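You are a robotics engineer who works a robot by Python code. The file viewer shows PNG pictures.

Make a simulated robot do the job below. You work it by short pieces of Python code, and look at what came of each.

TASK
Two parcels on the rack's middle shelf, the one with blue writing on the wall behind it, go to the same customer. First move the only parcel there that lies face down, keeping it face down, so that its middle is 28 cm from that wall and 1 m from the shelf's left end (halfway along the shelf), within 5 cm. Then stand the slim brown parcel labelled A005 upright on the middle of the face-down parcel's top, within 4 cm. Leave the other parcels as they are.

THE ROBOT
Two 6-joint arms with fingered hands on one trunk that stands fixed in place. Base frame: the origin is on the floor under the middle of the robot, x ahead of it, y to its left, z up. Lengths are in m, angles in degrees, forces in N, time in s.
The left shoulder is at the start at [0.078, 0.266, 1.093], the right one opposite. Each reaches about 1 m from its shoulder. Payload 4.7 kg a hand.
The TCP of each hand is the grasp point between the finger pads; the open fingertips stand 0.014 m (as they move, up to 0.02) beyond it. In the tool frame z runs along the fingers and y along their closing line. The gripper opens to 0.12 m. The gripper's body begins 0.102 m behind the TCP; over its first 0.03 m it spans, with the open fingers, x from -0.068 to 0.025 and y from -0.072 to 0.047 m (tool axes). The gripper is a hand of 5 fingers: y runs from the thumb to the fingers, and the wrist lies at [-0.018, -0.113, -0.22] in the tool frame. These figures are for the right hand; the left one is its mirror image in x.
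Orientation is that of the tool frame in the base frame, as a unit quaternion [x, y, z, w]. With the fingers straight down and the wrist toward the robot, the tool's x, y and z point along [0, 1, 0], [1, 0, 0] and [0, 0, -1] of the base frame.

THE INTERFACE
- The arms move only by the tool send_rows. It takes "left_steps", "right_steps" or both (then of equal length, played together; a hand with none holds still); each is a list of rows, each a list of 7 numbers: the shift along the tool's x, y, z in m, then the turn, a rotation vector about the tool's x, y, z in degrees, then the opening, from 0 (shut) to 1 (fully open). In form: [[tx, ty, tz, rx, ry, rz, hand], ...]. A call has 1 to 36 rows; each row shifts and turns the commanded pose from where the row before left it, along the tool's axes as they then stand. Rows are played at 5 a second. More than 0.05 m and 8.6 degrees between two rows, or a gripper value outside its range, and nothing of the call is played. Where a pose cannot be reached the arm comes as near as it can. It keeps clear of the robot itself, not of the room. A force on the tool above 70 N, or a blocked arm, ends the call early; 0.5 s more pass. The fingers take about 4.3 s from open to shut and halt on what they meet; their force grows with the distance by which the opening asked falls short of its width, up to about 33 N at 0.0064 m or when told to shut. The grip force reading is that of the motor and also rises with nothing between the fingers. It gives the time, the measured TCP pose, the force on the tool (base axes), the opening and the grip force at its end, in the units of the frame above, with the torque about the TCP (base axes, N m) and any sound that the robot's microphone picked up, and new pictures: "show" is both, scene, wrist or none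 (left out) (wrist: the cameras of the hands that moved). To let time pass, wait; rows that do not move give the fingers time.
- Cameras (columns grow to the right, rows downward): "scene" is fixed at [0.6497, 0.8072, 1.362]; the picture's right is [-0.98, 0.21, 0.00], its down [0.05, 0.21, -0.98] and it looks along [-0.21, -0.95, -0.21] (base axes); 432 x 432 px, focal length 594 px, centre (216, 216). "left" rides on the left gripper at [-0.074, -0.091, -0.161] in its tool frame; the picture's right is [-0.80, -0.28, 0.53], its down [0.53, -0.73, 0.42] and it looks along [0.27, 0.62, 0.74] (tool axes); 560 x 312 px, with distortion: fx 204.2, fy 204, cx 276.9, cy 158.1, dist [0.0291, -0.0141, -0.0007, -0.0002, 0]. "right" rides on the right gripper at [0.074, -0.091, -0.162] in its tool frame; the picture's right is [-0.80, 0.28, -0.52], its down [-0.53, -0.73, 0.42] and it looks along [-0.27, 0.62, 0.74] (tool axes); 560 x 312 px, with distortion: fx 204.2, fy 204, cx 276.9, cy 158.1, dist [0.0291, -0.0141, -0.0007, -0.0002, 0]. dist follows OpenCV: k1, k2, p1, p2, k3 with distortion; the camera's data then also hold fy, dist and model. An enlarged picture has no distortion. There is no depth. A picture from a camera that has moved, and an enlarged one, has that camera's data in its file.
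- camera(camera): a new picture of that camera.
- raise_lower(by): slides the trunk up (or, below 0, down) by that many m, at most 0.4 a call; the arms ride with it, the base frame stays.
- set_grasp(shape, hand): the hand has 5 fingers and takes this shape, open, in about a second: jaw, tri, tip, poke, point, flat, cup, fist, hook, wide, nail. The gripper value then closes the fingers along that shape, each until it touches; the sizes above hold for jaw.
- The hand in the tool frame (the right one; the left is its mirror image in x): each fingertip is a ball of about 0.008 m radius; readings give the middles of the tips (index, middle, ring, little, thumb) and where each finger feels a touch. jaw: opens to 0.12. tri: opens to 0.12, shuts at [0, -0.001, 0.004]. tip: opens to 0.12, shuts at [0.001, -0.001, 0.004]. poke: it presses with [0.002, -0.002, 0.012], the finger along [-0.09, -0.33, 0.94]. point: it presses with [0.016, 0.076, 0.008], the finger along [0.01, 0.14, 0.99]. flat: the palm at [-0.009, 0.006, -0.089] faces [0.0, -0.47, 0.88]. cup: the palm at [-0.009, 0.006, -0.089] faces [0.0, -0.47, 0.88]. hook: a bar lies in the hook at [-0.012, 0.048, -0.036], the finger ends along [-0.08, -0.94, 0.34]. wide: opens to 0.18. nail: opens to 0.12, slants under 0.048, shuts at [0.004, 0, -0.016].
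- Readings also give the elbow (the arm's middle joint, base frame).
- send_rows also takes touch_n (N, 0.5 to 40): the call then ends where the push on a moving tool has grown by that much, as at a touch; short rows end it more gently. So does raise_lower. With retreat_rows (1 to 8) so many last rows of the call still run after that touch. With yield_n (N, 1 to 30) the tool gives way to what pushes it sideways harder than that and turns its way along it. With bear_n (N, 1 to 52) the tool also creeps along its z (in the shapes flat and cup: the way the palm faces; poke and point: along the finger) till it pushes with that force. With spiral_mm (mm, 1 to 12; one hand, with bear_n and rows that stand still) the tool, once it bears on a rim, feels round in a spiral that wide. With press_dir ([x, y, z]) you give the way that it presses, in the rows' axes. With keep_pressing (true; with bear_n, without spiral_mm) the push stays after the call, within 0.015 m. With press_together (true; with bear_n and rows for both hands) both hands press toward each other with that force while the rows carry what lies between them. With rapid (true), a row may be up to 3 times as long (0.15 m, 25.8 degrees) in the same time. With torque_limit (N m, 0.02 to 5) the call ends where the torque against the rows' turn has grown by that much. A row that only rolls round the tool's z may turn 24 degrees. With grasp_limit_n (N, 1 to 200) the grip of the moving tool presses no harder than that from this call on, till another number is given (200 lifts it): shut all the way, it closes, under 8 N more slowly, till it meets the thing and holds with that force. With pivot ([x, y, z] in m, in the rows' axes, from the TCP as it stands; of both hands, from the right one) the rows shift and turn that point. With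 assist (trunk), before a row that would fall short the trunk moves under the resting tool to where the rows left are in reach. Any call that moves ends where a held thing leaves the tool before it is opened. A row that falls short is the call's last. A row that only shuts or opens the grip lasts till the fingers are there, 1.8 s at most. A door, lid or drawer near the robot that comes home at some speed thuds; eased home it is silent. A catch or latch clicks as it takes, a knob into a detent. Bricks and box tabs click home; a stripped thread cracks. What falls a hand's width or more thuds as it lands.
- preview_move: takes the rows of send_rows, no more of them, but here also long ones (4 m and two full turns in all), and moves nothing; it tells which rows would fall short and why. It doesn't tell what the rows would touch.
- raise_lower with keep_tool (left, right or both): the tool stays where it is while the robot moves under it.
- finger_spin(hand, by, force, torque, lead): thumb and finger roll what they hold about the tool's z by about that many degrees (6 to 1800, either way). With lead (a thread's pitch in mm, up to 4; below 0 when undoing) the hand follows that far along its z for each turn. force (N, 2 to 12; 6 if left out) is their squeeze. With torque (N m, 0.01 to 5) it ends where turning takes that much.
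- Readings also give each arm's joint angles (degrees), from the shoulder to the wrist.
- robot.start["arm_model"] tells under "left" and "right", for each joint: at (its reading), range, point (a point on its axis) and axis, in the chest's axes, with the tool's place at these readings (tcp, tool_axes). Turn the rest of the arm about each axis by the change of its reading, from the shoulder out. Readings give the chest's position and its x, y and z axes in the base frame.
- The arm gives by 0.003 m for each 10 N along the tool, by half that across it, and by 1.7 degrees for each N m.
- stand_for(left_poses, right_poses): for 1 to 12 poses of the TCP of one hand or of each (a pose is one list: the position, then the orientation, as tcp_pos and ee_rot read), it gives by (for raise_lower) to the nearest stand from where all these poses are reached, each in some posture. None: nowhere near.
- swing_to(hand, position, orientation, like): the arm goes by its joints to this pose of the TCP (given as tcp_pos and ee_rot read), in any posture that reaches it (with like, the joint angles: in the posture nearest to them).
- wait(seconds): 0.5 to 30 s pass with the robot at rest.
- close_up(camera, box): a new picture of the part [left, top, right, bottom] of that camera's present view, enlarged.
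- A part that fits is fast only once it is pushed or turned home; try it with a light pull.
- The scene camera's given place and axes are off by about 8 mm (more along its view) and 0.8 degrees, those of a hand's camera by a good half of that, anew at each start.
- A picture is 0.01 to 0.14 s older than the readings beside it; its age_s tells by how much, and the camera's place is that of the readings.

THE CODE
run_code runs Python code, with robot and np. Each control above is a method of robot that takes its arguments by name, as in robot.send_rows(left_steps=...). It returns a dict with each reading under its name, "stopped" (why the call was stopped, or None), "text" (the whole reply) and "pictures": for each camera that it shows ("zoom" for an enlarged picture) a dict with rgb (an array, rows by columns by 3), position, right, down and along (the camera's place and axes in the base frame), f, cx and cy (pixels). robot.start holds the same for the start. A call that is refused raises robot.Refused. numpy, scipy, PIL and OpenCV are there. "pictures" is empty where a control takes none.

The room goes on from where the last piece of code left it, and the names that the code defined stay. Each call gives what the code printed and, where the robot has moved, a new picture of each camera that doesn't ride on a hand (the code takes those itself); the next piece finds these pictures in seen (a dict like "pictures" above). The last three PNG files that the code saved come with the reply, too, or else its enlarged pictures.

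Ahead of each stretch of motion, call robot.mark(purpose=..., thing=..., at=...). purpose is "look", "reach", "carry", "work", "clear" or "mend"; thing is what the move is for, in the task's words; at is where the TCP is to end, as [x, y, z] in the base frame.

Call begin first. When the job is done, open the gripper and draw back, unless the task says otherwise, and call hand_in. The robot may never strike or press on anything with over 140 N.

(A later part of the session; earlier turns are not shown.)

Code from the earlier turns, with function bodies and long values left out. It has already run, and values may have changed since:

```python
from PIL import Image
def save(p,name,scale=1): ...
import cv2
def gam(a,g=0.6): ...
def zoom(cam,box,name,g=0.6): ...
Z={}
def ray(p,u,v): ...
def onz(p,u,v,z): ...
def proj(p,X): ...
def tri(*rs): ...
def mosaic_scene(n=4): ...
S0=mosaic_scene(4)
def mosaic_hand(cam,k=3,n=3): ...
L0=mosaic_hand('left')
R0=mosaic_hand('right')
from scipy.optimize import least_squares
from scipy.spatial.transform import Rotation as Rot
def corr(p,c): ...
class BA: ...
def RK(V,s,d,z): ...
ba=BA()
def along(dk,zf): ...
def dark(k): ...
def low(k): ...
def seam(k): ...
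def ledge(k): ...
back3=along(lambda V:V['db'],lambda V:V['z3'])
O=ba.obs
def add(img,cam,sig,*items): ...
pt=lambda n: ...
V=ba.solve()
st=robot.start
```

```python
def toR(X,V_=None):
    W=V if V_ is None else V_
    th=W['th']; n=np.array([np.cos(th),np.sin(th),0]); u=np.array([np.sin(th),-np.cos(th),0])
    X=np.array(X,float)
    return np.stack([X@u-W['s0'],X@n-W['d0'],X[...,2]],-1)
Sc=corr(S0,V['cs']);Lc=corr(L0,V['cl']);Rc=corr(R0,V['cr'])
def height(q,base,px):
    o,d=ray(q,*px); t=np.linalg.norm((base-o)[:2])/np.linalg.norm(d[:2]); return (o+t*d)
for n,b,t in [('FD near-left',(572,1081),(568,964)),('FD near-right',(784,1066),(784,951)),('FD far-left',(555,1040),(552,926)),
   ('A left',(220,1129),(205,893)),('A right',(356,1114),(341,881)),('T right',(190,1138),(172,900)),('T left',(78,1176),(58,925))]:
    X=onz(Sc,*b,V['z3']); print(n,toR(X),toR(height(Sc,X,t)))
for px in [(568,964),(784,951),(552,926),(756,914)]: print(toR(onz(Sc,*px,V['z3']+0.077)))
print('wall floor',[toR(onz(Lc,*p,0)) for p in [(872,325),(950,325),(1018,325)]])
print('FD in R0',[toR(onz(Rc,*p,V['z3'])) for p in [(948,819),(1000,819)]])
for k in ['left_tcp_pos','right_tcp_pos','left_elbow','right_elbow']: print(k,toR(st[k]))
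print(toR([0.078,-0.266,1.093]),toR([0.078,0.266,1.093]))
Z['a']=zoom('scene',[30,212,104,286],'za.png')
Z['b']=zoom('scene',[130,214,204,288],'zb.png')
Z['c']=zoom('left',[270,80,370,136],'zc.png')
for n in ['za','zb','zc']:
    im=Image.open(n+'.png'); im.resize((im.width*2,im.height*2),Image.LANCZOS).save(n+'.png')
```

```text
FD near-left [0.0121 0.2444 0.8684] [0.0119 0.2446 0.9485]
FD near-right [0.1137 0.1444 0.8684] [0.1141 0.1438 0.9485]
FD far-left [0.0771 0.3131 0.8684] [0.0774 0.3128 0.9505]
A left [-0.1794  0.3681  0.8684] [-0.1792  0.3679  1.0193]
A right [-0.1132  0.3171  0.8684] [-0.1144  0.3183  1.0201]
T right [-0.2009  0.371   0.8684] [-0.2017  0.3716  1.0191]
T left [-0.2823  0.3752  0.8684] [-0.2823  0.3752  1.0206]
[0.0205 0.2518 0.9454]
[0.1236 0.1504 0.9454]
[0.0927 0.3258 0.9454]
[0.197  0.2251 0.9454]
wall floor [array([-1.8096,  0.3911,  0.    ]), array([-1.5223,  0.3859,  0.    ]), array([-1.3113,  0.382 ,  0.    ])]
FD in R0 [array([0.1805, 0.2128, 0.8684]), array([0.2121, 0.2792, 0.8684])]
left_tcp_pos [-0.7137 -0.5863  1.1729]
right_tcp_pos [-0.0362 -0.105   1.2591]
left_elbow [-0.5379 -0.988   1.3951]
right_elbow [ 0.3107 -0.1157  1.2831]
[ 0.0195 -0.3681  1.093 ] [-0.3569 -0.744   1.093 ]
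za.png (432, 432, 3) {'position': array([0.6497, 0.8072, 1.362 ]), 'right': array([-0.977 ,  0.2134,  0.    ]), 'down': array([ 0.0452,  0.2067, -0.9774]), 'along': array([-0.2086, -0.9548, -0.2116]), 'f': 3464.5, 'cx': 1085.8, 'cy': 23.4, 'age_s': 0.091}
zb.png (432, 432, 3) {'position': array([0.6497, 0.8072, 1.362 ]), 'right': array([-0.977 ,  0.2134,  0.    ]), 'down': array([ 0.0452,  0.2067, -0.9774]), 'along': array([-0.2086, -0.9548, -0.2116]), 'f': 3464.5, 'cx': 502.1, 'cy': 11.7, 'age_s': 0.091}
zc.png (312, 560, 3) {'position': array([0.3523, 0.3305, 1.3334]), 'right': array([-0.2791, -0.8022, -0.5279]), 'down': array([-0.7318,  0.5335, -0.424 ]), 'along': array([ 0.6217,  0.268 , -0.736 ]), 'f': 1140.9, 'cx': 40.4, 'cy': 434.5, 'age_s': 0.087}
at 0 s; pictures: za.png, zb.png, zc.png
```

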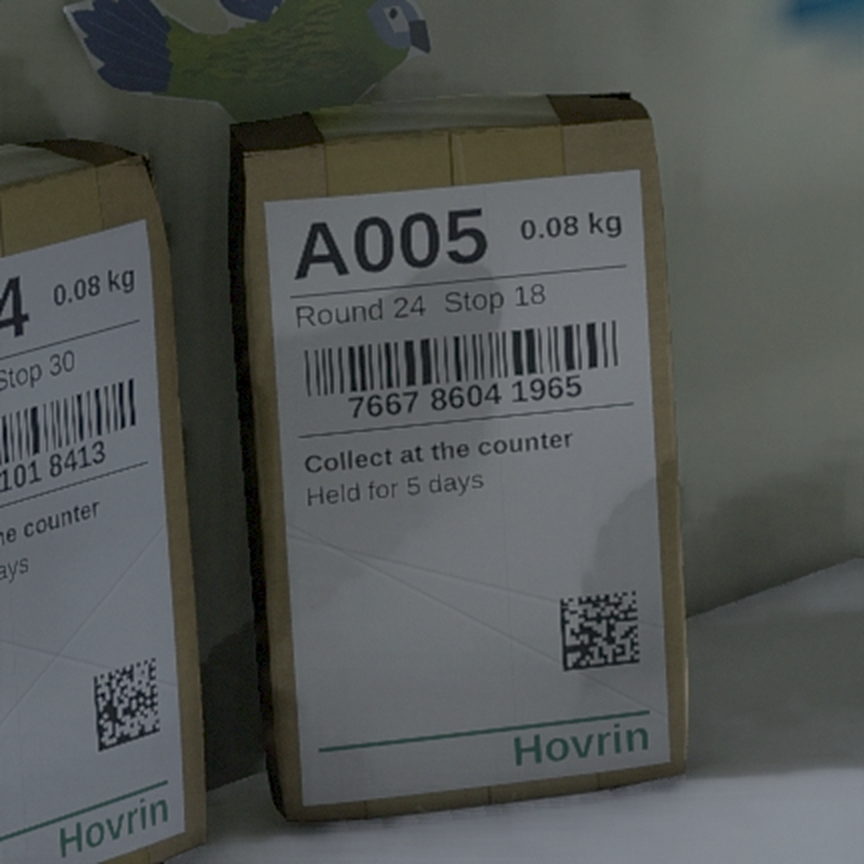

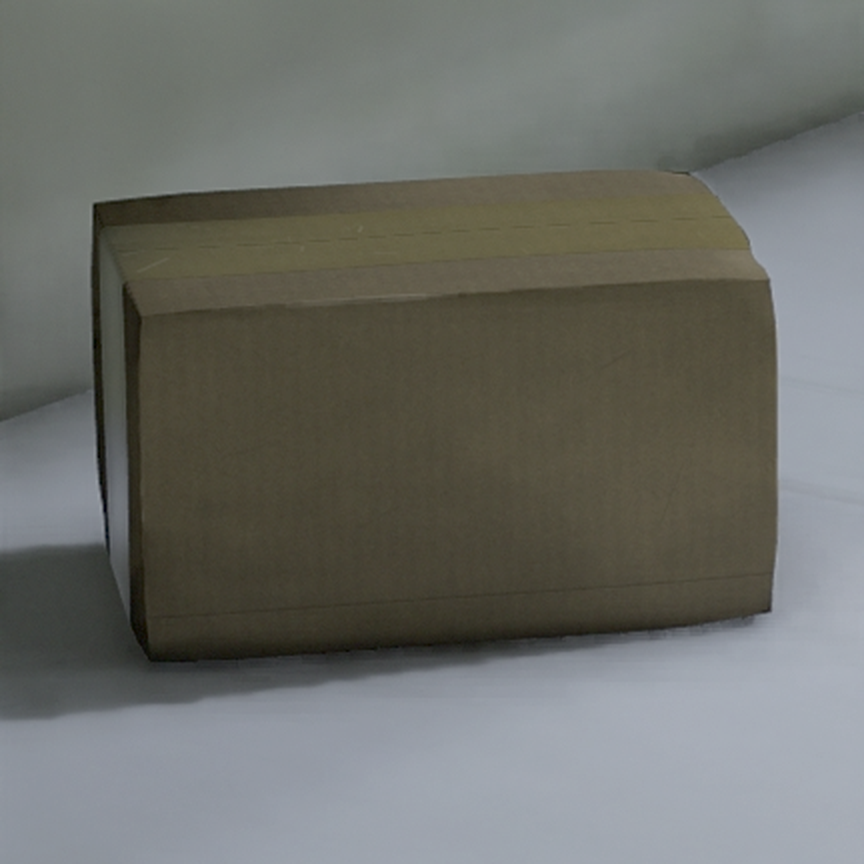

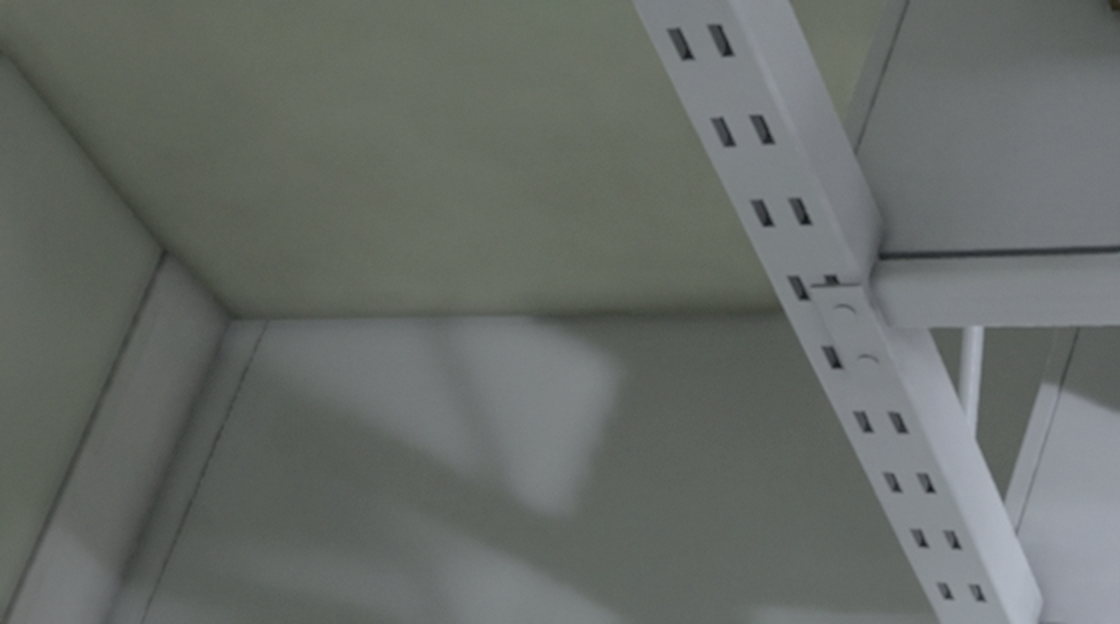

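```python
def mosaic_box(box,n=2):
    l,t,r,b=box; s=(r-l)//n
    big=np.zeros((432*n,432*n,3),np.uint8)
    for i in range(n):
        for j in range(n):
            p=robot.close_up(camera='scene',box=[l+j*s,t+i*s,l+(j+1)*s,t+(i+1)*s])['pictures']['zoom']
            big[i*432:(i+1)*432,j*432:(j+1)*432]=p['rgb']
            if i==0 and j==0: q=dict(p)
    q['rgb']=big
    return q
H0=mosaic_box([200,0,350,150],3)
Hc=corr(H0,V['cs'])
Rr=Rot.from_quat(st['right_ee_rot']); pr=np.array(st['right_tcp_pos'])
im=gam(H0['rgb']).copy()
for y in np.arange(-0.16,0.101,0.02):
    for z in np.arange(-0.28,0.021,0.02):
        u,v=proj(Hc,pr+Rr.apply([0.005,y,z]))[0]
        cv2.circle(im,(int(u),int(v)),2,(255,0,0) if abs(y)<1e-6 or abs(z)<1e-6 else (255,255,0),-1)
Image.fromarray(im).save('H0.png')
# joints in tool frame
am=st['arm_model']['right']
T=np.array(am['tool_axes'])
for p_,a_ in zip(am['point'],am['axis']): print(T@(np.array(p_)-am['tcp']),T@np.array(a_))
```

```text
[ 0.2212 -0.2312  0.1679] [-0.9554 -0.0001 -0.2956]
[ 0.1495 -0.211   0.1555] [-0.2687 -0.4166  0.8685]
[ 0.0308 -0.2281  0.1106] [0. 0. 0.]
[-0.2375 -0.2545 -0.0224] [ 0.2624 -0.8992 -0.3501]
[-0.1809 -0.2068 -0.1027] [ 0.7358  0.4213 -0.5302]
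[-0.0178 -0.1134 -0.2202] [-0.6652  0.5963 -0.4494]
[-0.0178 -0.0803 -0.1764] [0.     0.6018 0.7986]
at 0 s; pictures: H0.png
```

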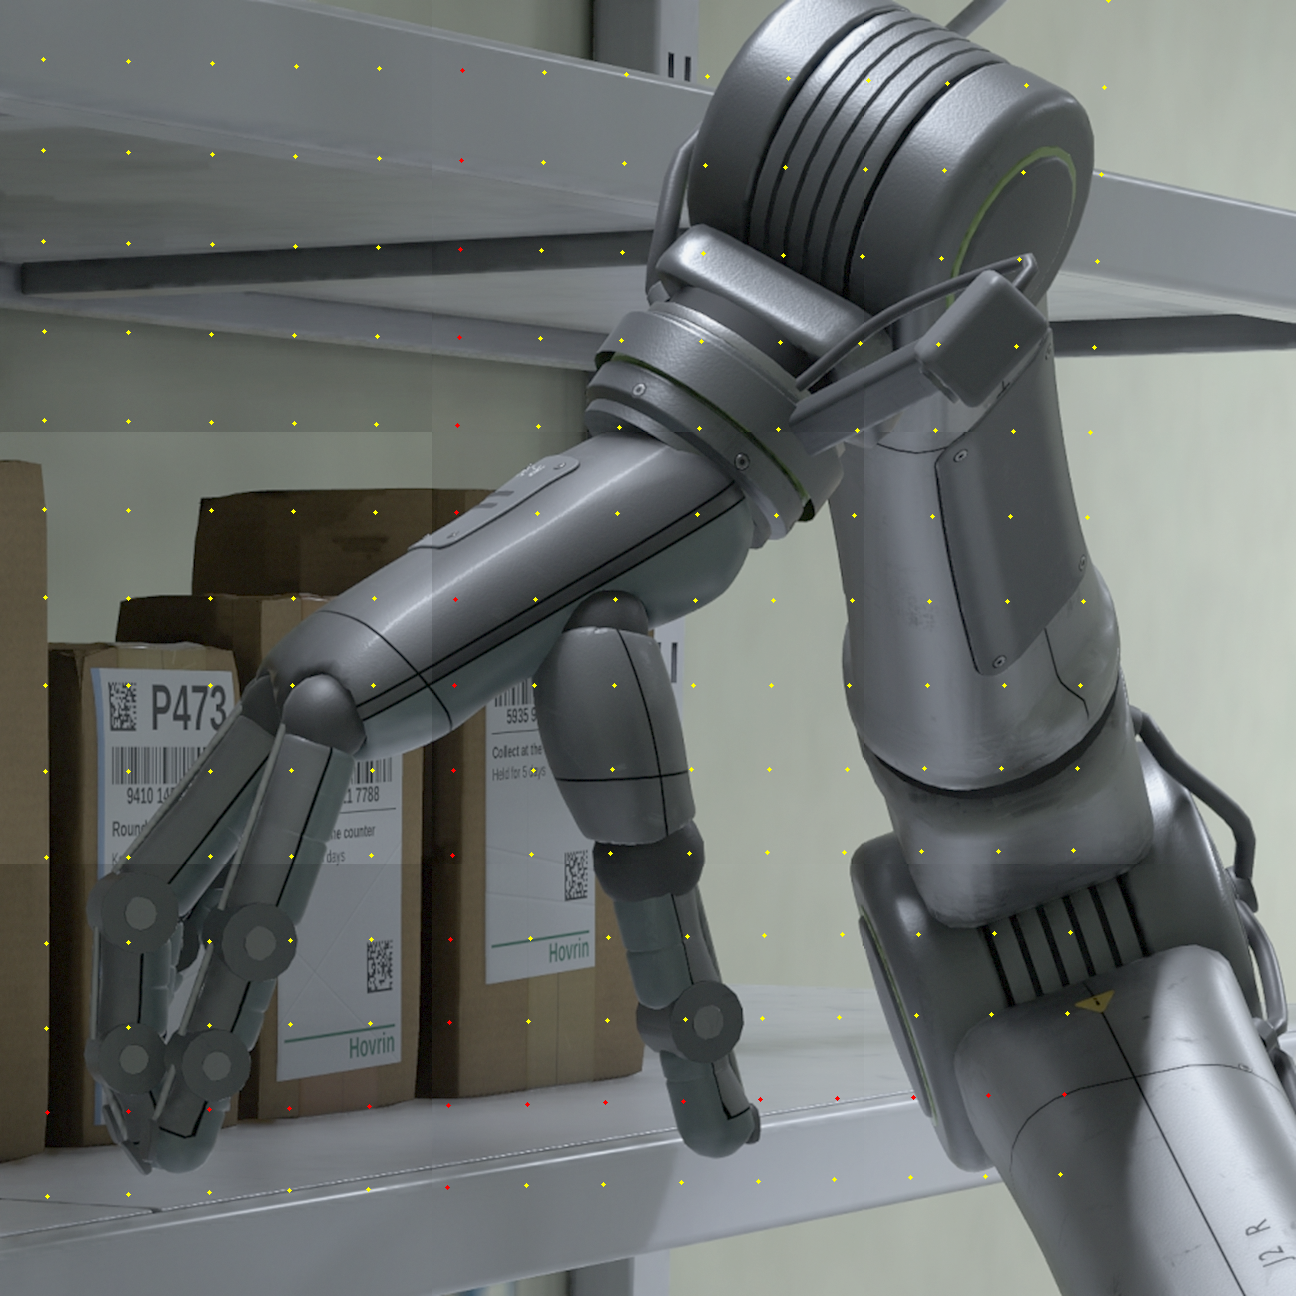

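```python
AM=st['arm_model']['right']
JI=[0,1,3,4,5,6]
q0=np.array(AM['at'])[JI]; PT=np.array(AM['point'])[JI]; AX=np.array(AM['axis'])[JI]; AX/=np.linalg.norm(AX,axis=1)[:,None]
RG=np.array(AM['range'])[JI]
T0=np.array(AM['tool_axes']).T; U_,_,Vt_=np.linalg.svd(T0); T0=U_@Vt_
CH=np.array(st['chest axes']).T; CP=np.array(st['chest position'])
def rod(a,t):
    K=np.array([[0,-a[2],a[1]],[a[2],0,-a[0]],[-a[1],a[0],0]]); return np.eye(3)+np.sin(t)*K+(1-np.cos(t))*K@K
def fk(q,h=0):
    R=CH.copy(); t=CP+[0,0,h]; pts=[]
    for i in range(6):
        pts.append(R@PT[i]+t)
        Ri=rod(AX[i],np.radians(q[i]-q0[i]))
        t=t+R@(PT[i]-Ri@PT[i]); R=R@Ri
    return R@np.array(AM['tcp'])+t,R@T0,np.array(pts)
def ik(p,R,h=0,seed=None):
    def f(q):
        a,b,_=fk(q,h); return np.r_[a-p,0.3*Rot.from_matrix(b@R.T).as_rotvec()]
    s=np.clip(q0 if seed is None else seed,RG[:,0]+.01,RG[:,1]-.01)
    r=least_squares(f,s,bounds=(RG[:,0],RG[:,1]),x_scale=50,max_nfev=80)
    return r.x,np.linalg.norm(r.fun)
def ikall(p,R,h,n=25):
    rs=np.random.RandomState(0); out=[]
    for i in range(n):
        q,e=ik(p,R,h,RG[:,0]+rs.rand(6)*(RG[:,1]-RG[:,0]))
        if e<1e-3 and not any(np.abs(q-o).max()<3 for o in out): out.append(q)
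    return out
def ori(yaw,pitch,roll=0):
    # tool z along heading yaw (base), pitched down; tool x up; y to the right
    B=np.array([[0,0,1],[0,-1,0],[1,0,0]],float).T
    return Rot.from_euler('ZY',[yaw,pitch],degrees=True).as_matrix()@B@Rot.from_euler('z',roll,degrees=True).as_matrix()
for name,P_,R_ in [('FD',RK(V,0.096,0.229,0.93),ori(0,55)),('FDput',RK(V,0.0,0.125,0.93),ori(0,55)),('A',RK(V,-0.123,0.345,0.98),ori(7,20)),('Aput',RK(V,0.013,0.115,1.06),ori(7,20))]:
    for h in [-0.3,-0.2,-0.1,0,0.1,0.2,0.3]:
        for q in ikall(P_,R_,h,12):
            pts=fk(q,h)[2]
            print(name,h,q.round(0),'elbow',toR(pts[2]).round(3),'wrist',toR(pts[4]).round(3))
```

```text
FD 0.2 [-25.  78. 113.  18. -62. 140.] elbow [ 0.368 -0.127  1.212] wrist [0.115 0.049 1.1  ]
FD 0.2 [ -25.   78.  113. -162.   62.  -40.] elbow [ 0.368 -0.127  1.212] wrist [0.115 0.049 1.1  ]
FD 0.3 [-19.  60. 103.   8. -59. 127.] elbow [ 0.343 -0.172  1.183] wrist [0.115 0.049 1.1  ]
FDput 0.1 [-16.  83. 139.  26. -92. 148.] elbow [ 0.343 -0.089  1.14 ] wrist [ 0.019 -0.055  1.1  ]
FDput 0.1 [ -53.  136.  137. -162.   65.   28.] elbow [ 0.138 -0.024  1.404] wrist [ 0.019 -0.055  1.1  ]
FDput 0.1 [ -53.  136.  137.   18.  -65. -152.] elbow [ 0.138 -0.024  1.404] wrist [ 0.019 -0.055  1.1  ]
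FDput 0.1 [ -16.   83.  139. -154.   92.  -32.] elbow [ 0.343 -0.089  1.139] wrist [ 0.019 -0.055  1.1  ]
FDput 0.2 [-16.  59. 132.   8. -90. 129.] elbow [ 0.328 -0.161  1.074] wrist [ 0.019 -0.055  1.1  ]
FDput 0.3 [-17.  43. 121.  -4. -78. 120.] elbow [ 0.294 -0.233  1.087] wrist [ 0.019 -0.055  1.1  ]
A -0.3 [ 45.  83.  99.  40. -80. 119.] elbow [0.195 0.025 0.818] wrist [-0.025  0.124  1.039]
A -0.3 [ -10.  136.   95. -126.   31.  -12.] elbow [ 0.19  -0.117  1.093] wrist [-0.025  0.124  1.039]
A -0.3 [-10. 136.  95.  54. -31. 168.] elbow [ 0.19  -0.117  1.093] wrist [-0.025  0.124  1.039]
A -0.3 [  45.   83.   99. -140.   80.  -61.] elbow [0.195 0.025 0.818] wrist [-0.025  0.124  1.039]
A -0.2 [ 28.  86. 106.  35. -70. 132.] elbow [0.241 0.    0.894] wrist [-0.025  0.124  1.039]
A -0.2 [ -19.  134.  103. -150.   35.   13.] elbow [ 0.186 -0.089  1.169] wrist [-0.025  0.124  1.039]
A -0.2 [ -19.  134.  103.   30.  -35. -167.] elbow [ 0.186 -0.089  1.169] wrist [-0.025  0.124  1.039]
A -0.2 [  28.   86.  106. -145.   70.  -48.] elbow [0.241 0.    0.894] wrist [-0.025  0.124  1.039]
A -0.1 [ 17.  81. 109.  25. -65. 139.] elbow [ 0.256 -0.013  0.941] wrist [-0.025  0.124  1.039]
A -0.1 [ -36.  139.  106.    7.  -41. -138.] elbow [ 0.136 -0.059  1.257] wrist [-0.025  0.124  1.039]
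A -0.1 [  17.   81.  109. -155.   65.  -41.] elbow [ 0.256 -0.013  0.941] wrist [-0.025  0.124  1.039]
A 0 [ 10.  71. 109.  13. -61. 140.] elbow [ 0.252 -0.032  0.961] wrist [-0.025  0.124  1.039]
A 0.1 [  6.  60. 104.   3. -54. 138.] elbow [ 0.236 -0.064  0.981] wrist [-0.025  0.124  1.039]
A 0.2 [  4.  49.  96.  -8. -44. 138.] elbow [ 0.211 -0.102  1.015] wrist [-0.025  0.124  1.039]
A 0.3 [  4.  40.  83. -21. -32. 143.] elbow [ 0.176 -0.132  1.07 ] wrist [-0.025  0.124  1.039]
A 0.3 [  4.  40.  83. 159.  32. -37.] elbow [ 0.176 -0.132  1.07 ] wrist [-0.025  0.124  1.039]
Aput 0.2 [ -43.   84.  139.  -25.  -68. -171.] elbow [ 0.396 -0.155  1.272] wrist [ 0.111 -0.106  1.119]
Aput 0.2 [-43.  84. 139. 155.  68.   9.] elbow [ 0.396 -0.155  1.272] wrist [ 0.111 -0.106  1.119]
Aput 0.3 [-35.  56. 128. -30. -52. 167.] elbow [ 0.391 -0.258  1.194] wrist [ 0.111 -0.106  1.119]
Aput 0.3 [-35.  56. 128. 150.  52. -13.] elbow [ 0.391 -0.257  1.194] wrist [ 0.111 -0.106  1.119]
at 0 s; pictures: none, as the robot has not moved
```

```python
def seg(a,b,r0,r1=None,n=4):
    r1=r0 if r1 is None else r1
    return [np.r_[np.array(a)+(np.array(b)-np.array(a))*t,r0+(r1-r0)*t] for t in np.linspace(0,1,n)]
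def hand_spheres(gap=0.12):
    y=gap/2+0.008; S=[]
    for x,zt,ym,yp in [(0.007,0.004,0.032,0.052),(-0.013,0.005,0.038,0.078),(-0.033,0,0.034,0.07),(-0.053,-0.02,0.025,0.055)]:
        yp=max(yp-(0.068-y)*0.35,0.05) if gap<=0.12 else yp+(y-0.068)*0.6
        S+=seg([x,ym,-0.094],[x,yp,-0.044],0.011)+seg([x,yp,-0.044],[x,y,zt],0.010,0.009)
    S+=seg([0,-0.038,-0.1],[0,-0.05,-0.06],0.019,0.015)+seg([0,-0.052,-0.055],[0,-y,0.003],0.012,0.01)
    for x in [0.008,-0.018,-0.045]: S+=seg([x,0.025,-0.1],[x,-0.05,-0.138],0.019,0.022)
    S+=[np.r_[-0.018,-0.066,-0.16,0.036],np.r_[-0.018,-0.113,-0.22,0.052],np.r_[0.077,-0.098,-0.17,0.024]]
    return np.array(S)
def boxdist(X,c,hs,ang=0):
    Y=X-c; ca,sa=np.cos(ang),np.sin(ang)
    Y=np.c_[Y[:,0]*ca+Y[:,1]*sa,-Y[:,0]*sa+Y[:,1]*ca,Y[:,2]]
    q=np.abs(Y)-hs
    return np.linalg.norm(np.maximum(q,0),axis=1)+np.minimum(q.max(1),0)
def rack_boxes():
    B={}
    for k,z in [(2,V['z2']),(3,V['z3']),(4,V['z4']),(5,1.57)]:
        B['sh%d'%k]=(np.array([0,0.2,z-0.018]),np.array([1,0.213,0.018]),0)
    B['wall']=(np.array([0,0.9,1]),np.array([2,0.5,1]),0)
    B['p4']=(np.array([0,0.23,1.33]),np.array([1,0.16,0.11]),0)
    B['p2']=(np.array([0,0.23,0.66]),np.array([1,0.18,0.11]),0)
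    return B
def arm_spheres(q,h,gap=0.12):
    p,R,pts=fk(q,h); H=hand_spheres(gap)
    H=np.c_[H[:,:3]@R.T+p,H[:,3]]
    A=np.array(seg(pts[4],pts[3],0.04,0.042,8)+seg(pts[3],pts[2],0.045,0.06,4)+seg(pts[2],pts[1],0.06,0.065,8))
    return H,A
def clear(q,h,gap=0.12,extra={}):
    H,A=arm_spheres(q,h,gap); B=rack_boxes(); B.update(extra); o=[]
    for S in (H,A):
        X=toR(S[:,:3]); d={k:(boxdist(X,*b)-S[:,3]).min() for k,b in B.items()}
        k=min(d,key=d.get); o+=[k,round(float(d[k]),3)]
    return o
qs=np.array([-19,60,103,8,-59,127.])
for h in [0.25,0.3,0.35]:
    for name,P_,Rs in [('FD',RK(V,0.096,0.229,0.925),[(0,40),(0,50),(0,60)]),('FDput',RK(V,0.0,0.125,0.925),[(0,50),(0,60)]),('A',RK(V,-0.123,0.345,0.98),[(7,20),(7,30)]),('Aput',RK(V,0.013,0.115,1.07),[(7,20),(-5,20),(-15,20),(-5,30)])]:
        for y_,p_ in Rs:
            q,e=ik(P_,ori(y_,p_),h,qs); print(h,name,y_,p_,q.round(0),round(e,4),clear(q,h,0.12 if name[0]=='F' else 0.06))
print([clear(q0,h) for h in np.arange(0,0.36,0.05)])
```

```text
0.25 FD 0 40 [-26.  63. 107.  -5. -49. 149.] 0.0 ['sh3', 0.02, 'sh4', 0.065]
0.25 FD 0 50 [-23.  66. 108.   8. -57. 137.] 0.0 ['sh3', 0.026, 'sh4', 0.034]
0.25 FD 0 60 [-19.  67. 108.  17. -66. 126.] 0.0 ['sh4', 0.03, 'sh4', 0.012]
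0.25 FDput 0 50 [-19.  48. 126.  -3. -79. 127.] 0.0 ['sh3', 0.026, 'sh4', 0.078]
0.25 FDput 0 60 [-14.  50. 126.   4. -90. 119.] 0.0 ['sh3', 0.031, 'sh4', 0.047]
0.25 A 7 20 [  4.  45.  90. -13. -38. 139.] 0.0 ['wall', 0.012, 'sh4', 0.11]
0.25 A 7 30 [  6.  47.  92.  -2. -48. 125.] 0.0 ['wall', 0.012, 'sh4', 0.074]
0.25 Aput 7 20 [-36.  67. 135. -26. -62. 172.] 0.008 ['sh4', 0.01, 'sh4', 0.074]
0.25 Aput -5 20 [-29.  58. 139. -23. -76. 162.] 0.0 ['sh4', 0.013, 'sh4', 0.084]
0.25 Aput -15 20 [-21.  48. 140. -26. -88. 152.] 0.0 ['sh4', 0.013, 'sh4', 0.088]
0.25 Aput -5 30 [-27.  65. 141. -10. -84. 158.] 0.0 ['sh4', -0.006, 'sh4', 0.061]
0.3 FD 0 40 [-23.  55. 100.  -9. -45. 145.] 0.0 ['sh3', 0.02, 'sh4', 0.071]
0.3 FD 0 50 [-21.  58. 102.   3. -54. 132.] 0.0 ['sh3', 0.026, 'sh4', 0.041]
0.3 FD 0 60 [-17.  59. 103.  12. -63. 121.] 0.0 ['sh4', 0.03, 'sh4', 0.019]
0.3 FDput 0 50 [-20.  41. 120.  -8. -72. 124.] 0.0 ['sh3', 0.026, 'sh4', 0.078]
0.3 FDput 0 60 [-15.  43. 120.  -2. -83. 116.] 0.0 ['sh3', 0.031, 'sh4', 0.047]
0.3 A 7 20 [  4.  40.  83. -21. -32. 143.] 0.0 ['wall', 0.012, 'sh4', 0.099]
0.3 A 7 30 [  6.  43.  86.  -7. -42. 126.] 0.0 ['wall', 0.012, 'sh4', 0.074]
0.3 Aput 7 20 [-35.  58. 129. -30. -53. 168.] 0.0 ['sh4', 0.007, 'sh4', 0.07]
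0.3 Aput -5 20 [-29.  48. 133. -29. -68. 158.] 0.0 ['sh4', 0.013, 'sh4', 0.084]
0.3 Aput -15 20 [-23.  40. 134. -32. -79. 151.] 0.0 ['sh4', 0.013, 'sh4', 0.088]
0.3 Aput -5 30 [-27.  54. 136. -16. -77. 151.] 0.0 ['sh4', -0.006, 'sh4', 0.061]
0.35 FD 0 40 [-21.  49.  93. -14. -39. 143.] 0.0 ['sh3', 0.02, 'sh4', 0.071]
0.35 FD 0 50 [-19.  51.  96.  -1. -49. 129.] 0.0 ['sh3', 0.026, 'sh4', 0.042]
0.35 FD 0 60 [-15.  53.  96.   7. -59. 118.] 0.0 ['sh4', 0.03, 'sh4', 0.019]
0.35 FDput 0 50 [-19.  35. 113. -13. -65. 122.] 0.0 ['sh3', 0.026, 'sh4', 0.078]
0.35 FDput 0 60 [-15.  37. 114.  -6. -76. 114.] 0.0 ['sh3', 0.031, 'sh4', 0.047]
0.35 A 7 20 [  5.  37.  75. -31. -25. 150.] 0.0 ['wall', 0.012, 'sh4', 0.079]
0.35 A 7 30 [  6.  39.  79. -12. -35. 128.] 0.0 ['wall', 0.012, 'sh4', 0.059]
0.35 Aput 7 20 [-33.  49. 123. -34. -46. 165.] 0.0 ['sh4', 0.007, 'sh4', 0.07]
0.35 Aput -5 20 [-28.  40. 126. -34. -60. 157.] 0.0 ['sh4', 0.013, 'sh4', 0.084]
0.35 Aput -15 20 [-24.  33. 127. -38. -70. 152.] 0.0 ['sh4', 0.013, 'sh4', 0.088]
0.35 Aput -5 30 [-27.  45. 130. -22. -70. 147.] 0.0 ['sh4', -0.006, 'sh4', 0.061]
[['sh4', 0.032, 'sh4', 0.059], ['sh4', 0.079, 'sh4', 0.09], ['sh5', 0.067, 'sh5', 0.087], ['sh5', 0.031, 'sh5', 0.068], ['sh5', 0.016, 'sh5', 0.055], ['sh5', -0.001, 'sh5', 0.045], ['sh5', 0.003, 'sh5', 0.045], ['sh5', 0.036, 'sh5', 0.062]]
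at 0 s; pictures: none, as the robot has not moved
```

```python
q=q0.copy()
for h in np.arange(0,0.31,0.03):
    q,e=ik(pr,Rr.as_matrix(),h,q); print(round(h,2),q.round(0),round(e,4),clear(q,h),toR(fk(q,h)[2][2]).round(3))
def simswing(qa,qb,h,gap=0.12,n=11):
    for t in np.linspace(0,1,n):
        q=qa+(qb-qa)*t; p,R,pts=fk(q,h)
        print('  ',round(t,2),'tcp',toR(p).round(3),'wr',toR(pts[4]).round(3),'el',toR(pts[2]).round(3),clear(q,h,gap))
for s_,d_,z_ in [(0.05,-0.11,0.98),(-0.05,-0.11,0.98)]:
    qp,e=ik(RK(V,s_,d_,z_),ori(0,50),0.3,qs); print(qp.round(0),e,fk(qp,0.3)[2][4])
    simswing(q0,qp,0)
def quat(R): return Rot.from_matrix(R).as_quat()
print(robot.stand_for(right_poses=[list(np.r_[P_,quat(R_)]) for P_,R_ in [(RK(V,0.096,0.229,0.93),ori(0,50)),(RK(V,0.0,0.125,0.93),ori(0,50)),(RK(V,-0.123,0.345,0.96),ori(7,20)),(RK(V,0.013,0.115,1.05),ori(0,20))]])['text'])
```

```text
0.0 [ 64. 117. 124. 124. -98.  47.] 0.0 ['sh4', 0.031, 'sh4', 0.07] [ 0.318 -0.127  1.287]
0.03 [  68.  110.  128.  122. -103.   55.] 0.0124 ['sh4', 0.037, 'sh4', 0.043] [ 0.294 -0.086  1.297]
0.06 [  65.  110.  132.  121. -101.   57.] 0.0253 ['sh4', 0.042, 'sh4', 0.065] [ 0.293 -0.085  1.326]
0.09 [ 63. 110. 137. 119. -98.  60.] 0.0363 ['sh4', 0.045, 'sh4', 0.089] [ 0.292 -0.083  1.356]
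0.12 [ 60. 110. 142. 117. -95.  63.] 0.0453 ['sh4', 0.047, 'sh5', 0.087] [ 0.291 -0.082  1.385]
0.15 [ 54. 111. 144. 114. -92.  64.] 0.0532 ['sh4', 0.048, 'sh5', 0.071] [ 0.292 -0.083  1.416]
0.18 [ 47. 112. 144. 111. -87.  62.] 0.0643 ['sh4', 0.049, 'sh5', 0.051] [ 0.293 -0.086  1.448]
0.21 [ 39. 112. 144. 108. -83.  61.] 0.0762 ['sh4', 0.045, 'sh5', 0.031] [ 0.291 -0.086  1.48 ]
0.24 [ 31. 113. 144. 103. -77.  60.] 0.087 ['sh4', 0.039, 'sh5', 0.016] [ 0.289 -0.085  1.511]
0.27 [ 21. 114. 144.  98. -71.  59.] 0.0956 ['sh4', 0.031, 'sh5', 0.01] [ 0.286 -0.083  1.542]
0.3 [ 11. 114. 144.  91. -64.  59.] 0.1013 ['sh4', 0.02, 'sh5', 0.005] [ 0.282 -0.079  1.57 ]
[-50.  20. 144. -27. -62. 118.] 0.02739303315916374 [ 0.0766 -0.3638  1.1065]
   0.0 tcp [-0.034 -0.106  1.26 ] wr [ 0.059 -0.173  1.48 ] el [ 0.314 -0.118  1.282] ['sh4', 0.032, 'sh4', 0.059]
   0.1 tcp [-0.091 -0.032  1.2  ] wr [ 0.002 -0.101  1.419] el [ 0.277 -0.059  1.247] ['sh4', -0.023, 'sh4', -0.009]
   0.2 tcp [-0.138  0.024  1.121] wr [-0.038 -0.046  1.337] el [ 0.251 -0.017  1.186] ['sh4', -0.029, 'sh4', -0.055]
   0.3 tcp [-0.17   0.059  1.03 ] wr [-0.061 -0.013  1.242] el [0.237 0.002 1.107] ['sh4', -0.035, 'sh4', -0.055]
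   0.4 tcp [-0.186  0.073  0.937] wr [-0.066 -0.002  1.141] el [ 0.239 -0.006  1.02 ] ['sh4', -0.005, 'sh4', 0.007]
   0.5 tcp [-0.185  0.069  0.851] wr [-0.055 -0.014  1.045] el [ 0.253 -0.043  0.936] ['sh3', -0.026, 'sh3', 0.014]
   0.6 tcp [-0.166  0.051  0.776] wr [-0.032 -0.048  0.96 ] el [ 0.275 -0.109  0.864] ['sh3', -0.037, 'sh3', 0.014]
   0.7 tcp [-0.13   0.022  0.717] wr [-0.002 -0.098  0.892] el [ 0.3   -0.197  0.813] ['p2', -0.052, 'sh3', 0.048]
   0.8 tcp [-0.079 -0.013  0.677] wr [ 0.031 -0.161  0.843] el [ 0.321 -0.302  0.787] ['p2', -0.012, 'sh3', 0.108]
   0.9 tcp [-0.016 -0.056  0.656] wr [ 0.063 -0.23   0.815] el [ 0.332 -0.415  0.789] ['p2', 0.035, 'sh3', 0.177]
   1.0 tcp [ 0.055 -0.104  0.657] wr [ 0.09  -0.3    0.807] el [ 0.326 -0.526  0.817] ['sh2', 0.088, 'sh3', 0.248]
[-37.  -6. 144. -34. -64.  92.] 0.029531722376133225 [ 0.1574 -0.2804  1.1033]
   0.0 tcp [-0.034 -0.106  1.26 ] wr [ 0.059 -0.173  1.48 ] el [ 0.314 -0.118  1.282] ['sh4', 0.032, 'sh4', 0.059]
   0.1 tcp [-0.101 -0.031  1.2  ] wr [-0.001 -0.098  1.417] el [ 0.268 -0.046  1.237] ['sh4', -0.023, 'sh4', -0.024]
   0.2 tcp [-0.16  0.02  1.12] wr [-0.047 -0.043  1.332] el [0.229 0.002 1.162] ['sh4', -0.029, 'sh4', -0.067]
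   0.3 tcp [-0.209  0.047  1.031] wr [-0.078 -0.012  1.234] el [0.201 0.021 1.066] ['sh4', -0.043, 'sh4', -0.054]
   0.4 tcp [-0.242  0.053  0.943] wr [-0.093 -0.007  1.132] el [0.187 0.005 0.962] ['sh4', 0.005, 'sh4', 0.016]
   0.5 tcp [-0.258  0.044  0.862] wr [-0.094 -0.025  1.036] el [ 0.183 -0.045  0.863] ['sh3', -0.025, 'sh3', -0.03]
   0.6 tcp [-0.256  0.025  0.794] wr [-0.086 -0.063  0.952] el [ 0.186 -0.126  0.779] ['sh3', -0.036, 'sh3', 0.024]
   0.7 tcp [-0.233  0.001  0.738] wr [-0.071 -0.116  0.886] el [ 0.189 -0.231  0.722] ['p2', -0.031, 'sh3', 0.065]
   0.8 tcp [-0.19  -0.028  0.696] wr [-0.054 -0.178  0.839] el [ 0.185 -0.349  0.694] ['p2', 0.0, 'sh3', 0.125]
   0.9 tcp [-0.129 -0.061  0.668] wr [-0.038 -0.241  0.813] el [ 0.169 -0.468  0.697] ['p2', 0.039, 'sh3', 0.189]
   1.0 tcp [-0.054 -0.105  0.655] wr [-0.026 -0.302  0.803] el [ 0.136 -0.576  0.728] ['sh2', 0.088, 'sh3', 0.25]
by: 0.2
at 0 s; pictures: scene
```

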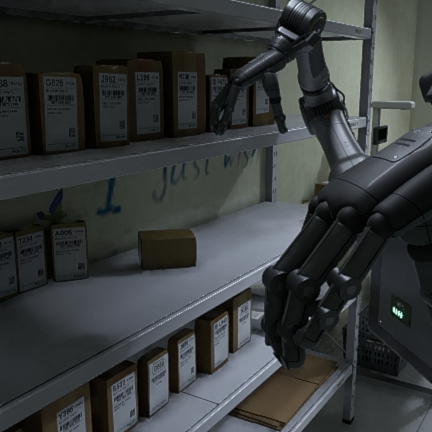

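```python
import time
def fkv(Q,h):
    Q=np.atleast_2d(Q); N=len(Q)
    R=np.tile(CH,(N,1,1)); t=np.tile(CP,(N,1)); t[:,2]+=h; pts=[]
    for i in range(6):
        pts.append(R@PT[i]+t)
        a=AX[i]; K=np.array([[0,-a[2],a[1]],[a[2],0,-a[0]],[-a[1],a[0],0]]); th=np.radians(Q[:,i]-q0[i])[:,None,None]
        Ri=np.eye(3)+np.sin(th)*K+(1-np.cos(th))*(K@K)
        t=t+np.einsum('nij,nj->ni',R,PT[i]-Ri@PT[i]); R=R@Ri
    return R@np.array(AM['tcp'])+t,R@T0,np.stack(pts,1)
def sphv(Q,h,HS):
    p,R,pts=fkv(Q,h)
    X=[np.einsum('nij,kj->nki',R,HS[:,:3])+p[:,None]]; r=[HS[:,3]]
    for a,b,r0,r1,n in [(4,3,.04,.042,8),(3,2,.045,.06,4),(2,1,.06,.065,8)]:
        t=np.linspace(0,1,n); X.append(pts[:,a][:,None]+(pts[:,b]-pts[:,a])[:,None]*t[None,:,None]); r.append(r0+(r1-r0)*t)
    return np.concatenate(X,1),np.concatenate(r),p,R,pts
HS12=hand_spheres(0.12)
FDbox=(np.array([0.096,0.229,0.909]),np.array([0.072,0.048,0.041]),np.radians(-44.5))
def clv(Q,h,HS=HS12,extra={}):
    X,r,p,R,pts=sphv(Q,h,HS); N,K,_=X.shape
    Y=toR(X.reshape(-1,3)); B=rack_boxes(); B.update(extra)
    D=np.min([boxdist(Y,*b) for b in B.values()],0).reshape(N,K)-r
    nh=len(HS)+6
    Xs=X[:,:nh].copy(); Xs[:,:,2]-=np.reshape(h,(-1,1))
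    Ds=boxdist(Xs.reshape(-1,3),np.array([-0.02,0,0.8]),np.array([0.19,0.19,0.65])).reshape(N,nh)-r[:nh]
    return D.min(1),Ds.min(1),p,R,pts
def rotang(R): return np.linalg.norm(Rot.from_matrix(np.einsum('nji,njk->nik',R[:-1],R[1:])).as_rotvec(),axis=1)
HH=0.3
Rg=ori(0,50); Pg=RK(V,0.096,0.229,0.93); Ppre=Pg-0.07*Rg[:,2]
qpre,e=ik(Ppre,Rg,HH,qs); print(qpre,e,clear(qpre,HH,0.12,{'FD':FDbox}))
for p_,b,u in [(50,0.05,0),(50,0.02,0.02),(40,0.08,0),(40,0.06,0),(45,0.05,0.01)]:
    R_=ori(0,p_); P_=Pg-b*R_[:,2]+[0,0,u]; q,e=ik(P_,R_,HH,qs); print(p_,b,u,q.round(0),round(e,4),clear(q,HH,0.12,{'FD':FDbox}))
```

```text
[-32.5421  71.5816 112.3376   4.8175 -54.8061 147.5187] 7.975271555867128e-11 ['sh4', -0.004, 'sh4', -0.015]
50 0.05 0 [-29.  67. 110.   5. -55. 142.] 0.0 ['FD', 0.01, 'sh4', -0.002]
50 0.02 0.02 [-25.  65. 108.   6. -56. 138.] 0.0 ['FD', 0.005, 'sh4', 0.0]
40 0.08 0 [-37.  68. 111. -11. -48. 162.] 0.0 ['FD', 0.014, 'sh4', 0.025]
40 0.06 0 [-33.  64. 109. -10. -47. 157.] 0.0 ['FD', 0.01, 'sh4', 0.034]
45 0.05 0.01 [-31.  67. 110.  -1. -51. 150.] 0.0 ['FD', 0.011, 'sh4', 0.008]
at 0 s; pictures: none, as the robot has not moved
```

```python
from scipy.optimize import minimize
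HH=0.28
Pab=RK(V,0.10,0.22,1.025); Rab=ori(0,15)
qab,e=ik(Pab,Rab,HH,qs); print(qab.round(0),e,clear(qab,HH,0.12,{'FD':FDbox}))
ts=np.linspace(0,1,25)
def resid(x,nseg,verbose=False):
    W=np.vstack([q0,x[:6*nseg].reshape(-1,6)]); qm=x[6*nseg:6*nseg+6]; qt=x[6*nseg+6:]
    Q=np.vstack([W[i]+(W[i+1]-W[i])*ts[:,None] for i in range(nseg)])
    D,Ds,p,R,pts=clv(Q,0,extra={'FD':FDbox})
    need=np.minimum(0.05,0.03+0.005*np.arange(len(Q)))
    p2,R2,_=fkv(np.vstack([qm,qt]),np.array([HH/2,HH]))
    eq=np.r_[(p2-p[-1]).ravel(),0.3*Rot.from_matrix(R2@R[-1].T).as_rotvec().ravel()]
    Q3=qt+(qab-qt)*ts[::2,None]
    D3,_,p3,R3,_=clv(Q3,HH)
    L=np.linalg.norm(np.diff(p,axis=0),axis=1).sum()+np.linalg.norm(p[-1]-Pab)
    A=rotang(R).sum()+rotang(np.array([R[-1],Rab])).sum()
    if verbose: print('L',L.round(3),'A',np.degrees(A).round(),'D',D[3:].min().round(3),Ds.min().round(3),D3.min().round(3),'eq',np.abs(eq).max().round(4),W[1:].round(0),qt.round(0),toR(p[24::25]).round(3),R[-1][:,2].round(2))
    return np.r_[30*np.minimum(D-need,0),20*np.minimum(Ds-0.02,0),30*np.minimum(D3-0.025,0),30*eq,L,0.2*A,0.001*np.diff(W,axis=0).ravel(),0.02*max(W[1][1]-90,0)]
sols=[]
t0=time.time()
for nseg in [1,2]:
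  for yaw in [10,60]:
    Pb=RK(V,-0.22,0.03 if yaw<30 else -0.1,1.0); Rb=ori(yaw,10)
    qt,e1=ik(Pb,Rb,HH,qs); qm,e2=ik(Pb,Rb,HH/2,qt); qb,e3=ik(Pb,Rb,0,qm)
    x0=np.r_[qb,qm,qt] if nseg==1 else np.r_[[20,90,142,80,-100,80],qb,qm,qt]
    lo=np.tile(RG[:,0]+3,nseg+2); hi=np.tile(RG[:,1]-3,nseg+2)
    r=least_squares(resid,np.clip(x0,lo+.1,hi-.1),args=(nseg,),bounds=(lo,hi),x_scale=30,max_nfev=60)
    print(nseg,yaw,r.cost,time.time()-t0); resid(r.x,nseg,True); sols.append((nseg,r.x))
```

```text
[-27.  59. 112. -28. -52. 172.] 0.045905518351145674 ['sh4', 0.019, 'sh4', 0.065]
1 10 40.522291555029256 1.7159252166748047
L 0.966 A 208.0 D -0.054 0.126 0.019 eq 0.01 [[-53.  62. 141. -92. -92. 137.]] [ -35.   24.   97. -125.  -77.  169.] [[0.125 0.008 1.   ]] [ 0.85 -0.52  0.11]
1 60 46.879295358086374 4.534632205963135
L 0.963 A 142.0 D -0.048 0.126 0.006 eq 0.0585 [[-17.  80. 141.  28. -17.  95.]] [-18.  38. 123.  60. -33.  22.] [[-0.213 -0.061  0.909]] [ 0.31  0.74 -0.6 ]
2 10 34.09805128298867 9.602005958557129
L 1.504 A 307.0 D -0.044 0.126 0.019 eq 0.006 [[-26.  91. 141.  53.  93.   7.]
 [  8.  17. 141.  -8. -53.  94.]] [ -9.   5. 105. -91.  -3. 168.] [[-0.047 -0.172  1.2  ]
 [-0.337  0.019  0.977]] [ 0.86  0.51 -0.07]
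2 60 46.31685450523647 14.356109619140625
L 0.969 A 178.0 D -0.044 0.126 0.015 eq 0.0098 [[-14.  88. 141.  62.  -3. 109.]
 [-11.  91. 138.  -6. -26. 169.]] [-14.  39. 116.  62. -16.  52.] [[-0.231 -0.104  1.001]
 [-0.236  0.028  1.023]] [ 0.54  0.8  -0.25]
at 0 s; pictures: none, as the robot has not moved
```

```python
HH=0.3
qg,e=ik(RK(V,0.105,0.22,0.93),ori(0,42),HH,qs); Pg,Rg,_=fk(qg,HH); print(qg.round(0),e)
def front(Q,h):
    X,r,p,R,pts=sphv(Q,h,HS12); return (-0.013-toR(X)[...,1]-r).min(1)
def resid(x,nseg,keep,verbose=False):
    W=np.vstack([q0,x[:6*nseg].reshape(-1,6)]); qm=x[6*nseg:6*nseg+6]; qt=x[6*nseg+6:]
    Q=np.vstack([W[i]+(W[i+1]-W[i])*ts[:,None] for i in range(nseg)])
    _,Ds,p,R,pts=clv(Q,0); D=front(Q,0)
    need=np.minimum(0.04,-0.003+0.008*np.arange(len(Q)))
    if keep:
        p2,R2,_=fkv(np.vstack([qm,qt]),np.array([HH/2,HH]))
        eq=np.r_[(p2-p[-1]).ravel(),0.3*Rot.from_matrix(R2@R[-1].T).as_rotvec().ravel()]; pe=p[-1]
    else:
        eq=0.005*np.r_[qm-W[-1],qt-W[-1]]; pe=p[-1]+[0,0,HH]
    L=np.linalg.norm(np.diff(p,axis=0),axis=1).sum()+np.linalg.norm(pe-Pab)+np.linalg.norm(pe-p[-1])
    A=rotang(R).sum()+rotang(np.array([R[-1],Rg])).sum()
    if verbose: print('L',L.round(3),'A',np.degrees(A).round(),'D',(D-need).min().round(3),Ds.min().round(3),'eq',np.abs(eq).max().round(4),W[1:].round(0).tolist(),qt.round(0),toR(p[24::25]).round(3).tolist(),R[-1][:,2].round(2))
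    return np.r_[30*np.minimum(D-need,0),20*np.minimum(Ds-0.02,0),30*eq,L,0.2*A,0.002*np.diff(W,axis=0).ravel(),0.003*(qt-qg),0.02*max(W[1][1]-90,0)]
sols=[]
t0=time.time()
for nseg in [1,2]:
  for keep in [1,0]:
   for qb in [[-20,10,138,30,-60,100],[-40,30,135,90,-70,30]]:
    x0=np.r_[qb,qb,qb] if nseg==1 else np.r_[[0,90,140,100,-90,60],qb,qb,qb]
    lo=np.tile(RG[:,0]+3,nseg+2); hi=np.tile(RG[:,1]-3,nseg+2)
    r=least_squares(resid,np.clip(x0,lo+.1,hi-.1),args=(nseg,keep),bounds=(lo,hi),x_scale=30,max_nfev=80)
    print(nseg,keep,r.cost,time.time()-t0); resid(r.x,nseg,keep,True); sols.append((nseg,keep,r.x))
```

```text
[-25.  57. 103.  -7. -46. 144.] 1.369936690037562e-12
1 1 1.627990796626424 1.9849629402160645
L 0.838 A 169.0 D -0.01 0.116 eq 0.0216 [[18.0, 121.0, 140.0, 160.0, -6.0, 23.0]] [ -1.  51. 141.  75. -45.  48.] [[-0.271, -0.164, 1.194]] [ 0.02  0.85 -0.52]
1 1 1.6273731639597602 4.8231894969940186
L 0.838 A 169.0 D -0.009 0.116 eq 0.0226 [[15.0, 122.0, 141.0, 161.0, -4.0, 21.0]] [ -2.  49. 140.  72. -47.  48.] [[-0.273, -0.159, 1.179]] [ 0.04  0.85 -0.53]
1 0 1.0104921093011465 7.346437931060791
L 1.09 A 109.0 D -0.004 0.092 eq 0.0003 [[92.0, 113.0, 141.0, 143.0, -112.0, 139.0]] [  92.  113.  141.  143. -112.  139.] [[-0.015, -0.213, 1.223]] [ 0.32  0.45 -0.83]
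1 0 1.010737160234329 9.897194385528564
L 1.094 A 107.0 D -0.004 0.089 eq 0.0003 [[93.0, 113.0, 141.0, 143.0, -112.0, 134.0]] [  93.  113.  141.  143. -112.  134.] [[-0.013, -0.215, 1.224]] [ 0.31  0.43 -0.85]
2 1 10.687702724027238 15.46540117263794
L 1.084 A 224.0 D -0.06 0.005 eq 0.0003 [[0.0, 144.0, 141.0, 161.0, -16.0, -10.0], [-63.0, -4.0, 141.0, 157.0, -15.0, -63.0]] [-40.  -1.  81.   1.  52.  89.] [[-0.206, -0.15, 1.041], [-0.08, -0.219, 0.819]] [0.91 0.41 0.05]
2 1 10.995125538379098 19.55287218093872
L 1.101 A 246.0 D -0.06 0.007 eq 0.0007 [[1.0, 144.0, 141.0, 161.0, -18.0, 10.0], [-63.0, -4.0, 141.0, 127.0, -28.0, 2.0]] [-40.  -1.  81. 161. -56. -42.] [[-0.21, -0.164, 1.05], [-0.112, -0.264, 0.846]] [0.71 0.57 0.41]
2 0 11.065893166029067 22.69345235824585
L 1.384 A 200.0 D -0.059 0.005 eq 0.0002 [[-0.0, 144.0, 141.0, 161.0, -20.0, 8.0], [-63.0, -4.0, 141.0, 35.0, -2.0, 58.0]] [-63.  -4. 141.  35.  -2.  58.] [[-0.201, -0.167, 1.039], [-0.059, -0.199, 0.755]] [ 0.94  0.31 -0.17]
2 0 11.06589202435922 26.77945613861084
L 1.384 A 200.0 D -0.059 0.005 eq 0.0002 [[-0.0, 144.0, 141.0, 161.0, -20.0, 8.0], [-63.0, -4.0, 141.0, 35.0, -2.0, 58.0]] [-63.  -4. 141.  35.  -2.  58.] [[-0.2, -0.167, 1.039], [-0.059, -0.199, 0.755]] [ 0.94  0.31 -0.17]
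at 0 s; pictures: none, as the robot has not moved
```

```python
J1=np.arange(-60,131,15); J2=np.arange(-20,146,10)
for nm,k in [('elbow',2),('wrist',4)]:
  for c,lab in [(1,'d'),(2,'z')]:
    print(nm,lab,'  j1=',J1)
    for j2 in J2:
        Q=np.array([[a,j2,141,0,0,0] for a in J1],float)
        pts=fkv(Q,0)[2]
        print('%4d'%j2,' '.join('%4d'%(100*x) for x in toR(pts[:,k])[:,c]))
```

```text
elbow d   j1= [-60 -45 -30 -15   0  15  30  45  60  75  90 105 120]
 -20  -71  -65  -59  -52  -45  -39  -34  -30  -28  -28  -30  -33  -38
 -10  -69  -62  -55  -47  -40  -33  -27  -23  -21  -21  -23  -26  -32
   0  -66  -59  -51  -43  -34  -27  -21  -17  -14  -14  -16  -20  -26
  10  -62  -54  -46  -38  -29  -22  -15  -11   -8   -8  -10  -14  -20
  20  -57  -49  -41  -33  -24  -16  -10   -6   -3   -3   -5   -9  -15
  30  -51  -44  -36  -28  -19  -12   -6   -1    0    0    0   -4  -10
  40  -45  -39  -31  -23  -15   -8   -2    1    3    4    2   -1   -7
  50  -39  -33  -26  -18  -11   -5    0    3    5    5    4    0   -4
  60  -33  -27  -21  -15   -8   -3    1    4    6    6    4    1   -2
  70  -27  -22  -17  -11   -6   -1    1    4    5    5    4    1   -2
  80  -21  -17  -13   -9   -5   -1    1    3    4    3    2    0   -2
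  90  -15  -13  -10   -7   -4   -2    0    0    1    0    0   -2   -4
 100  -11   -9   -8   -6   -5   -4   -3   -3   -3   -3   -4   -5   -6
 110   -7   -6   -6   -6   -6   -6   -7   -7   -8   -8   -9  -10  -10
 120   -4   -4   -6   -7   -8  -10  -11  -13  -14  -14  -15  -15  -14
 130   -2   -3   -6   -8  -11  -14  -17  -19  -20  -21  -21  -21  -20
 140   -1   -3   -7  -11  -15  -19  -22  -25  -27  -28  -28  -27  -25
elbow z   j1= [-60 -45 -30 -15   0  15  30  45  60  75  90 105 120]
 -20   83   76   72   69   69   71   75   81   89   97  106  115  123
 -10   83   76   70   67   67   69   73   80   88   98  108  118  127
   0   84   76   70   67   66   68   73   80   89   99  110  121  130
  10   85   77   71   67   67   69   74   81   91  101  112  123  133
  20   87   79   73   69   69   71   76   83   93  103  114  125  136
  30   90   82   76   72   72   74   79   86   95  106  117  127  137
  40   93   85   80   76   76   78   83   90   98  108  119  129  138
  50   97   90   85   82   81   83   88   94  102  111  121  130  138
  60  101   95   90   88   87   89   93   99  106  114  122  131  138
  70  105  100   96   94   94   96   99  104  110  117  124  131  137
  80  109  105  102  101  101  103  106  110  114  120  125  130  135
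  90  113  111  109  108  109  110  112  115  118  122  126  129  133
 100  117  116  115  116  116  117  119  120  122  124  126  128  130
 110  121  121  122  122  123  124  125  125  126  126  126  126  126
 120  124  126  128  129  130  131  131  130  129  128  126  124  122
 130  127  130  133  135  136  136  136  134  132  129  126  122  118
 140  129  133  137  140  141  141  140  138  134  130  124  119  114
wrist d   j1= [-60 -45 -30 -15   0  15  30  45  60  75  90 105 120]
 -20  -40  -34  -29  -25  -23  -22  -22  -24  -28  -33  -38  -44  -50
 -10  -39  -33  -28  -23  -21  -19  -19  -21  -25  -29  -35  -41  -47
   0  -38  -31  -26  -21  -18  -17  -17  -18  -22  -26  -32  -38  -45
  10  -36  -29  -24  -19  -16  -14  -14  -16  -19  -23  -29  -35  -42
  20  -33  -27  -21  -17  -13  -12  -12  -13  -17  -21  -27  -33  -40
  30  -31  -25  -19  -15  -11  -10  -10  -11  -15  -19  -25  -31  -38
  40  -28  -22  -17  -12   -9   -8   -8  -10  -13  -18  -23  -30  -36
  50  -25  -20  -14  -10   -8   -6   -7   -9  -12  -17  -22  -29  -35
  60  -23  -17  -12   -9   -6   -5   -6   -8  -12  -17  -22  -28  -34
  70  -20  -15  -10   -7   -5   -5   -6   -8  -12  -17  -22  -28  -34
  80  -17  -12   -9   -6   -5   -5   -6   -9  -13  -18  -23  -29  -34
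  90  -15  -10   -7   -5   -4   -5   -7  -10  -14  -19  -25  -30  -35
 100  -13   -9   -6   -5   -5   -6   -8  -12  -16  -21  -26  -31  -36
 110  -11   -8   -5   -5   -5   -7  -10  -14  -19  -24  -29  -33  -37
 120   -9   -7   -5   -5   -6   -9  -12  -16  -21  -26  -31  -36  -40
 130   -8   -6   -5   -6   -8  -11  -15  -19  -24  -30  -34  -39  -42
 140   -8   -6   -6   -7   -9  -13  -17  -22  -28  -33  -38  -41  -44
wrist z   j1= [-60 -45 -30 -15   0  15  30  45  60  75  90 105 120]
 -20   77   78   80   85   90   97  105  113  121  127  132  136  137
 -10   77   77   79   84   90   97  105  113  121  128  133  137  139
   0   77   77   79   83   89   96  104  113  121  128  134  138  141
  10   78   78   80   84   90   97  105  113  122  129  135  140  142
  20   79   79   81   85   90   98  106  114  122  130  136  141  143
  30   80   80   82   86   92   99  107  116  124  131  137  142  144
  40   82   82   84   88   94  101  109  117  125  132  138  142  144
  50   83   84   86   90   96  103  111  119  127  134  139  143  144
  60   85   86   89   93   99  106  114  121  129  135  140  143  144
  70   87   88   91   96  102  109  116  124  130  136  140  143  144
  80   89   91   94   99  105  112  119  126  132  137  141  143  143
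  90   91   93   97  102  109  115  122  129  134  139  141  142  142
 100   93   96  100  106  112  119  125  131  136  140  142  142  140
 110   94   98  103  109  115  122  128  133  138  140  142  141  139
 120   96  100  106  112  118  125  131  136  139  141  141  140  137
 130   97  102  108  114  121  127  133  137  140  142  141  139  135
 140   98  103  110  117  124  130  135  139  141  142  141  138  133
at 0 s; pictures: none, as the robot has not moved
```

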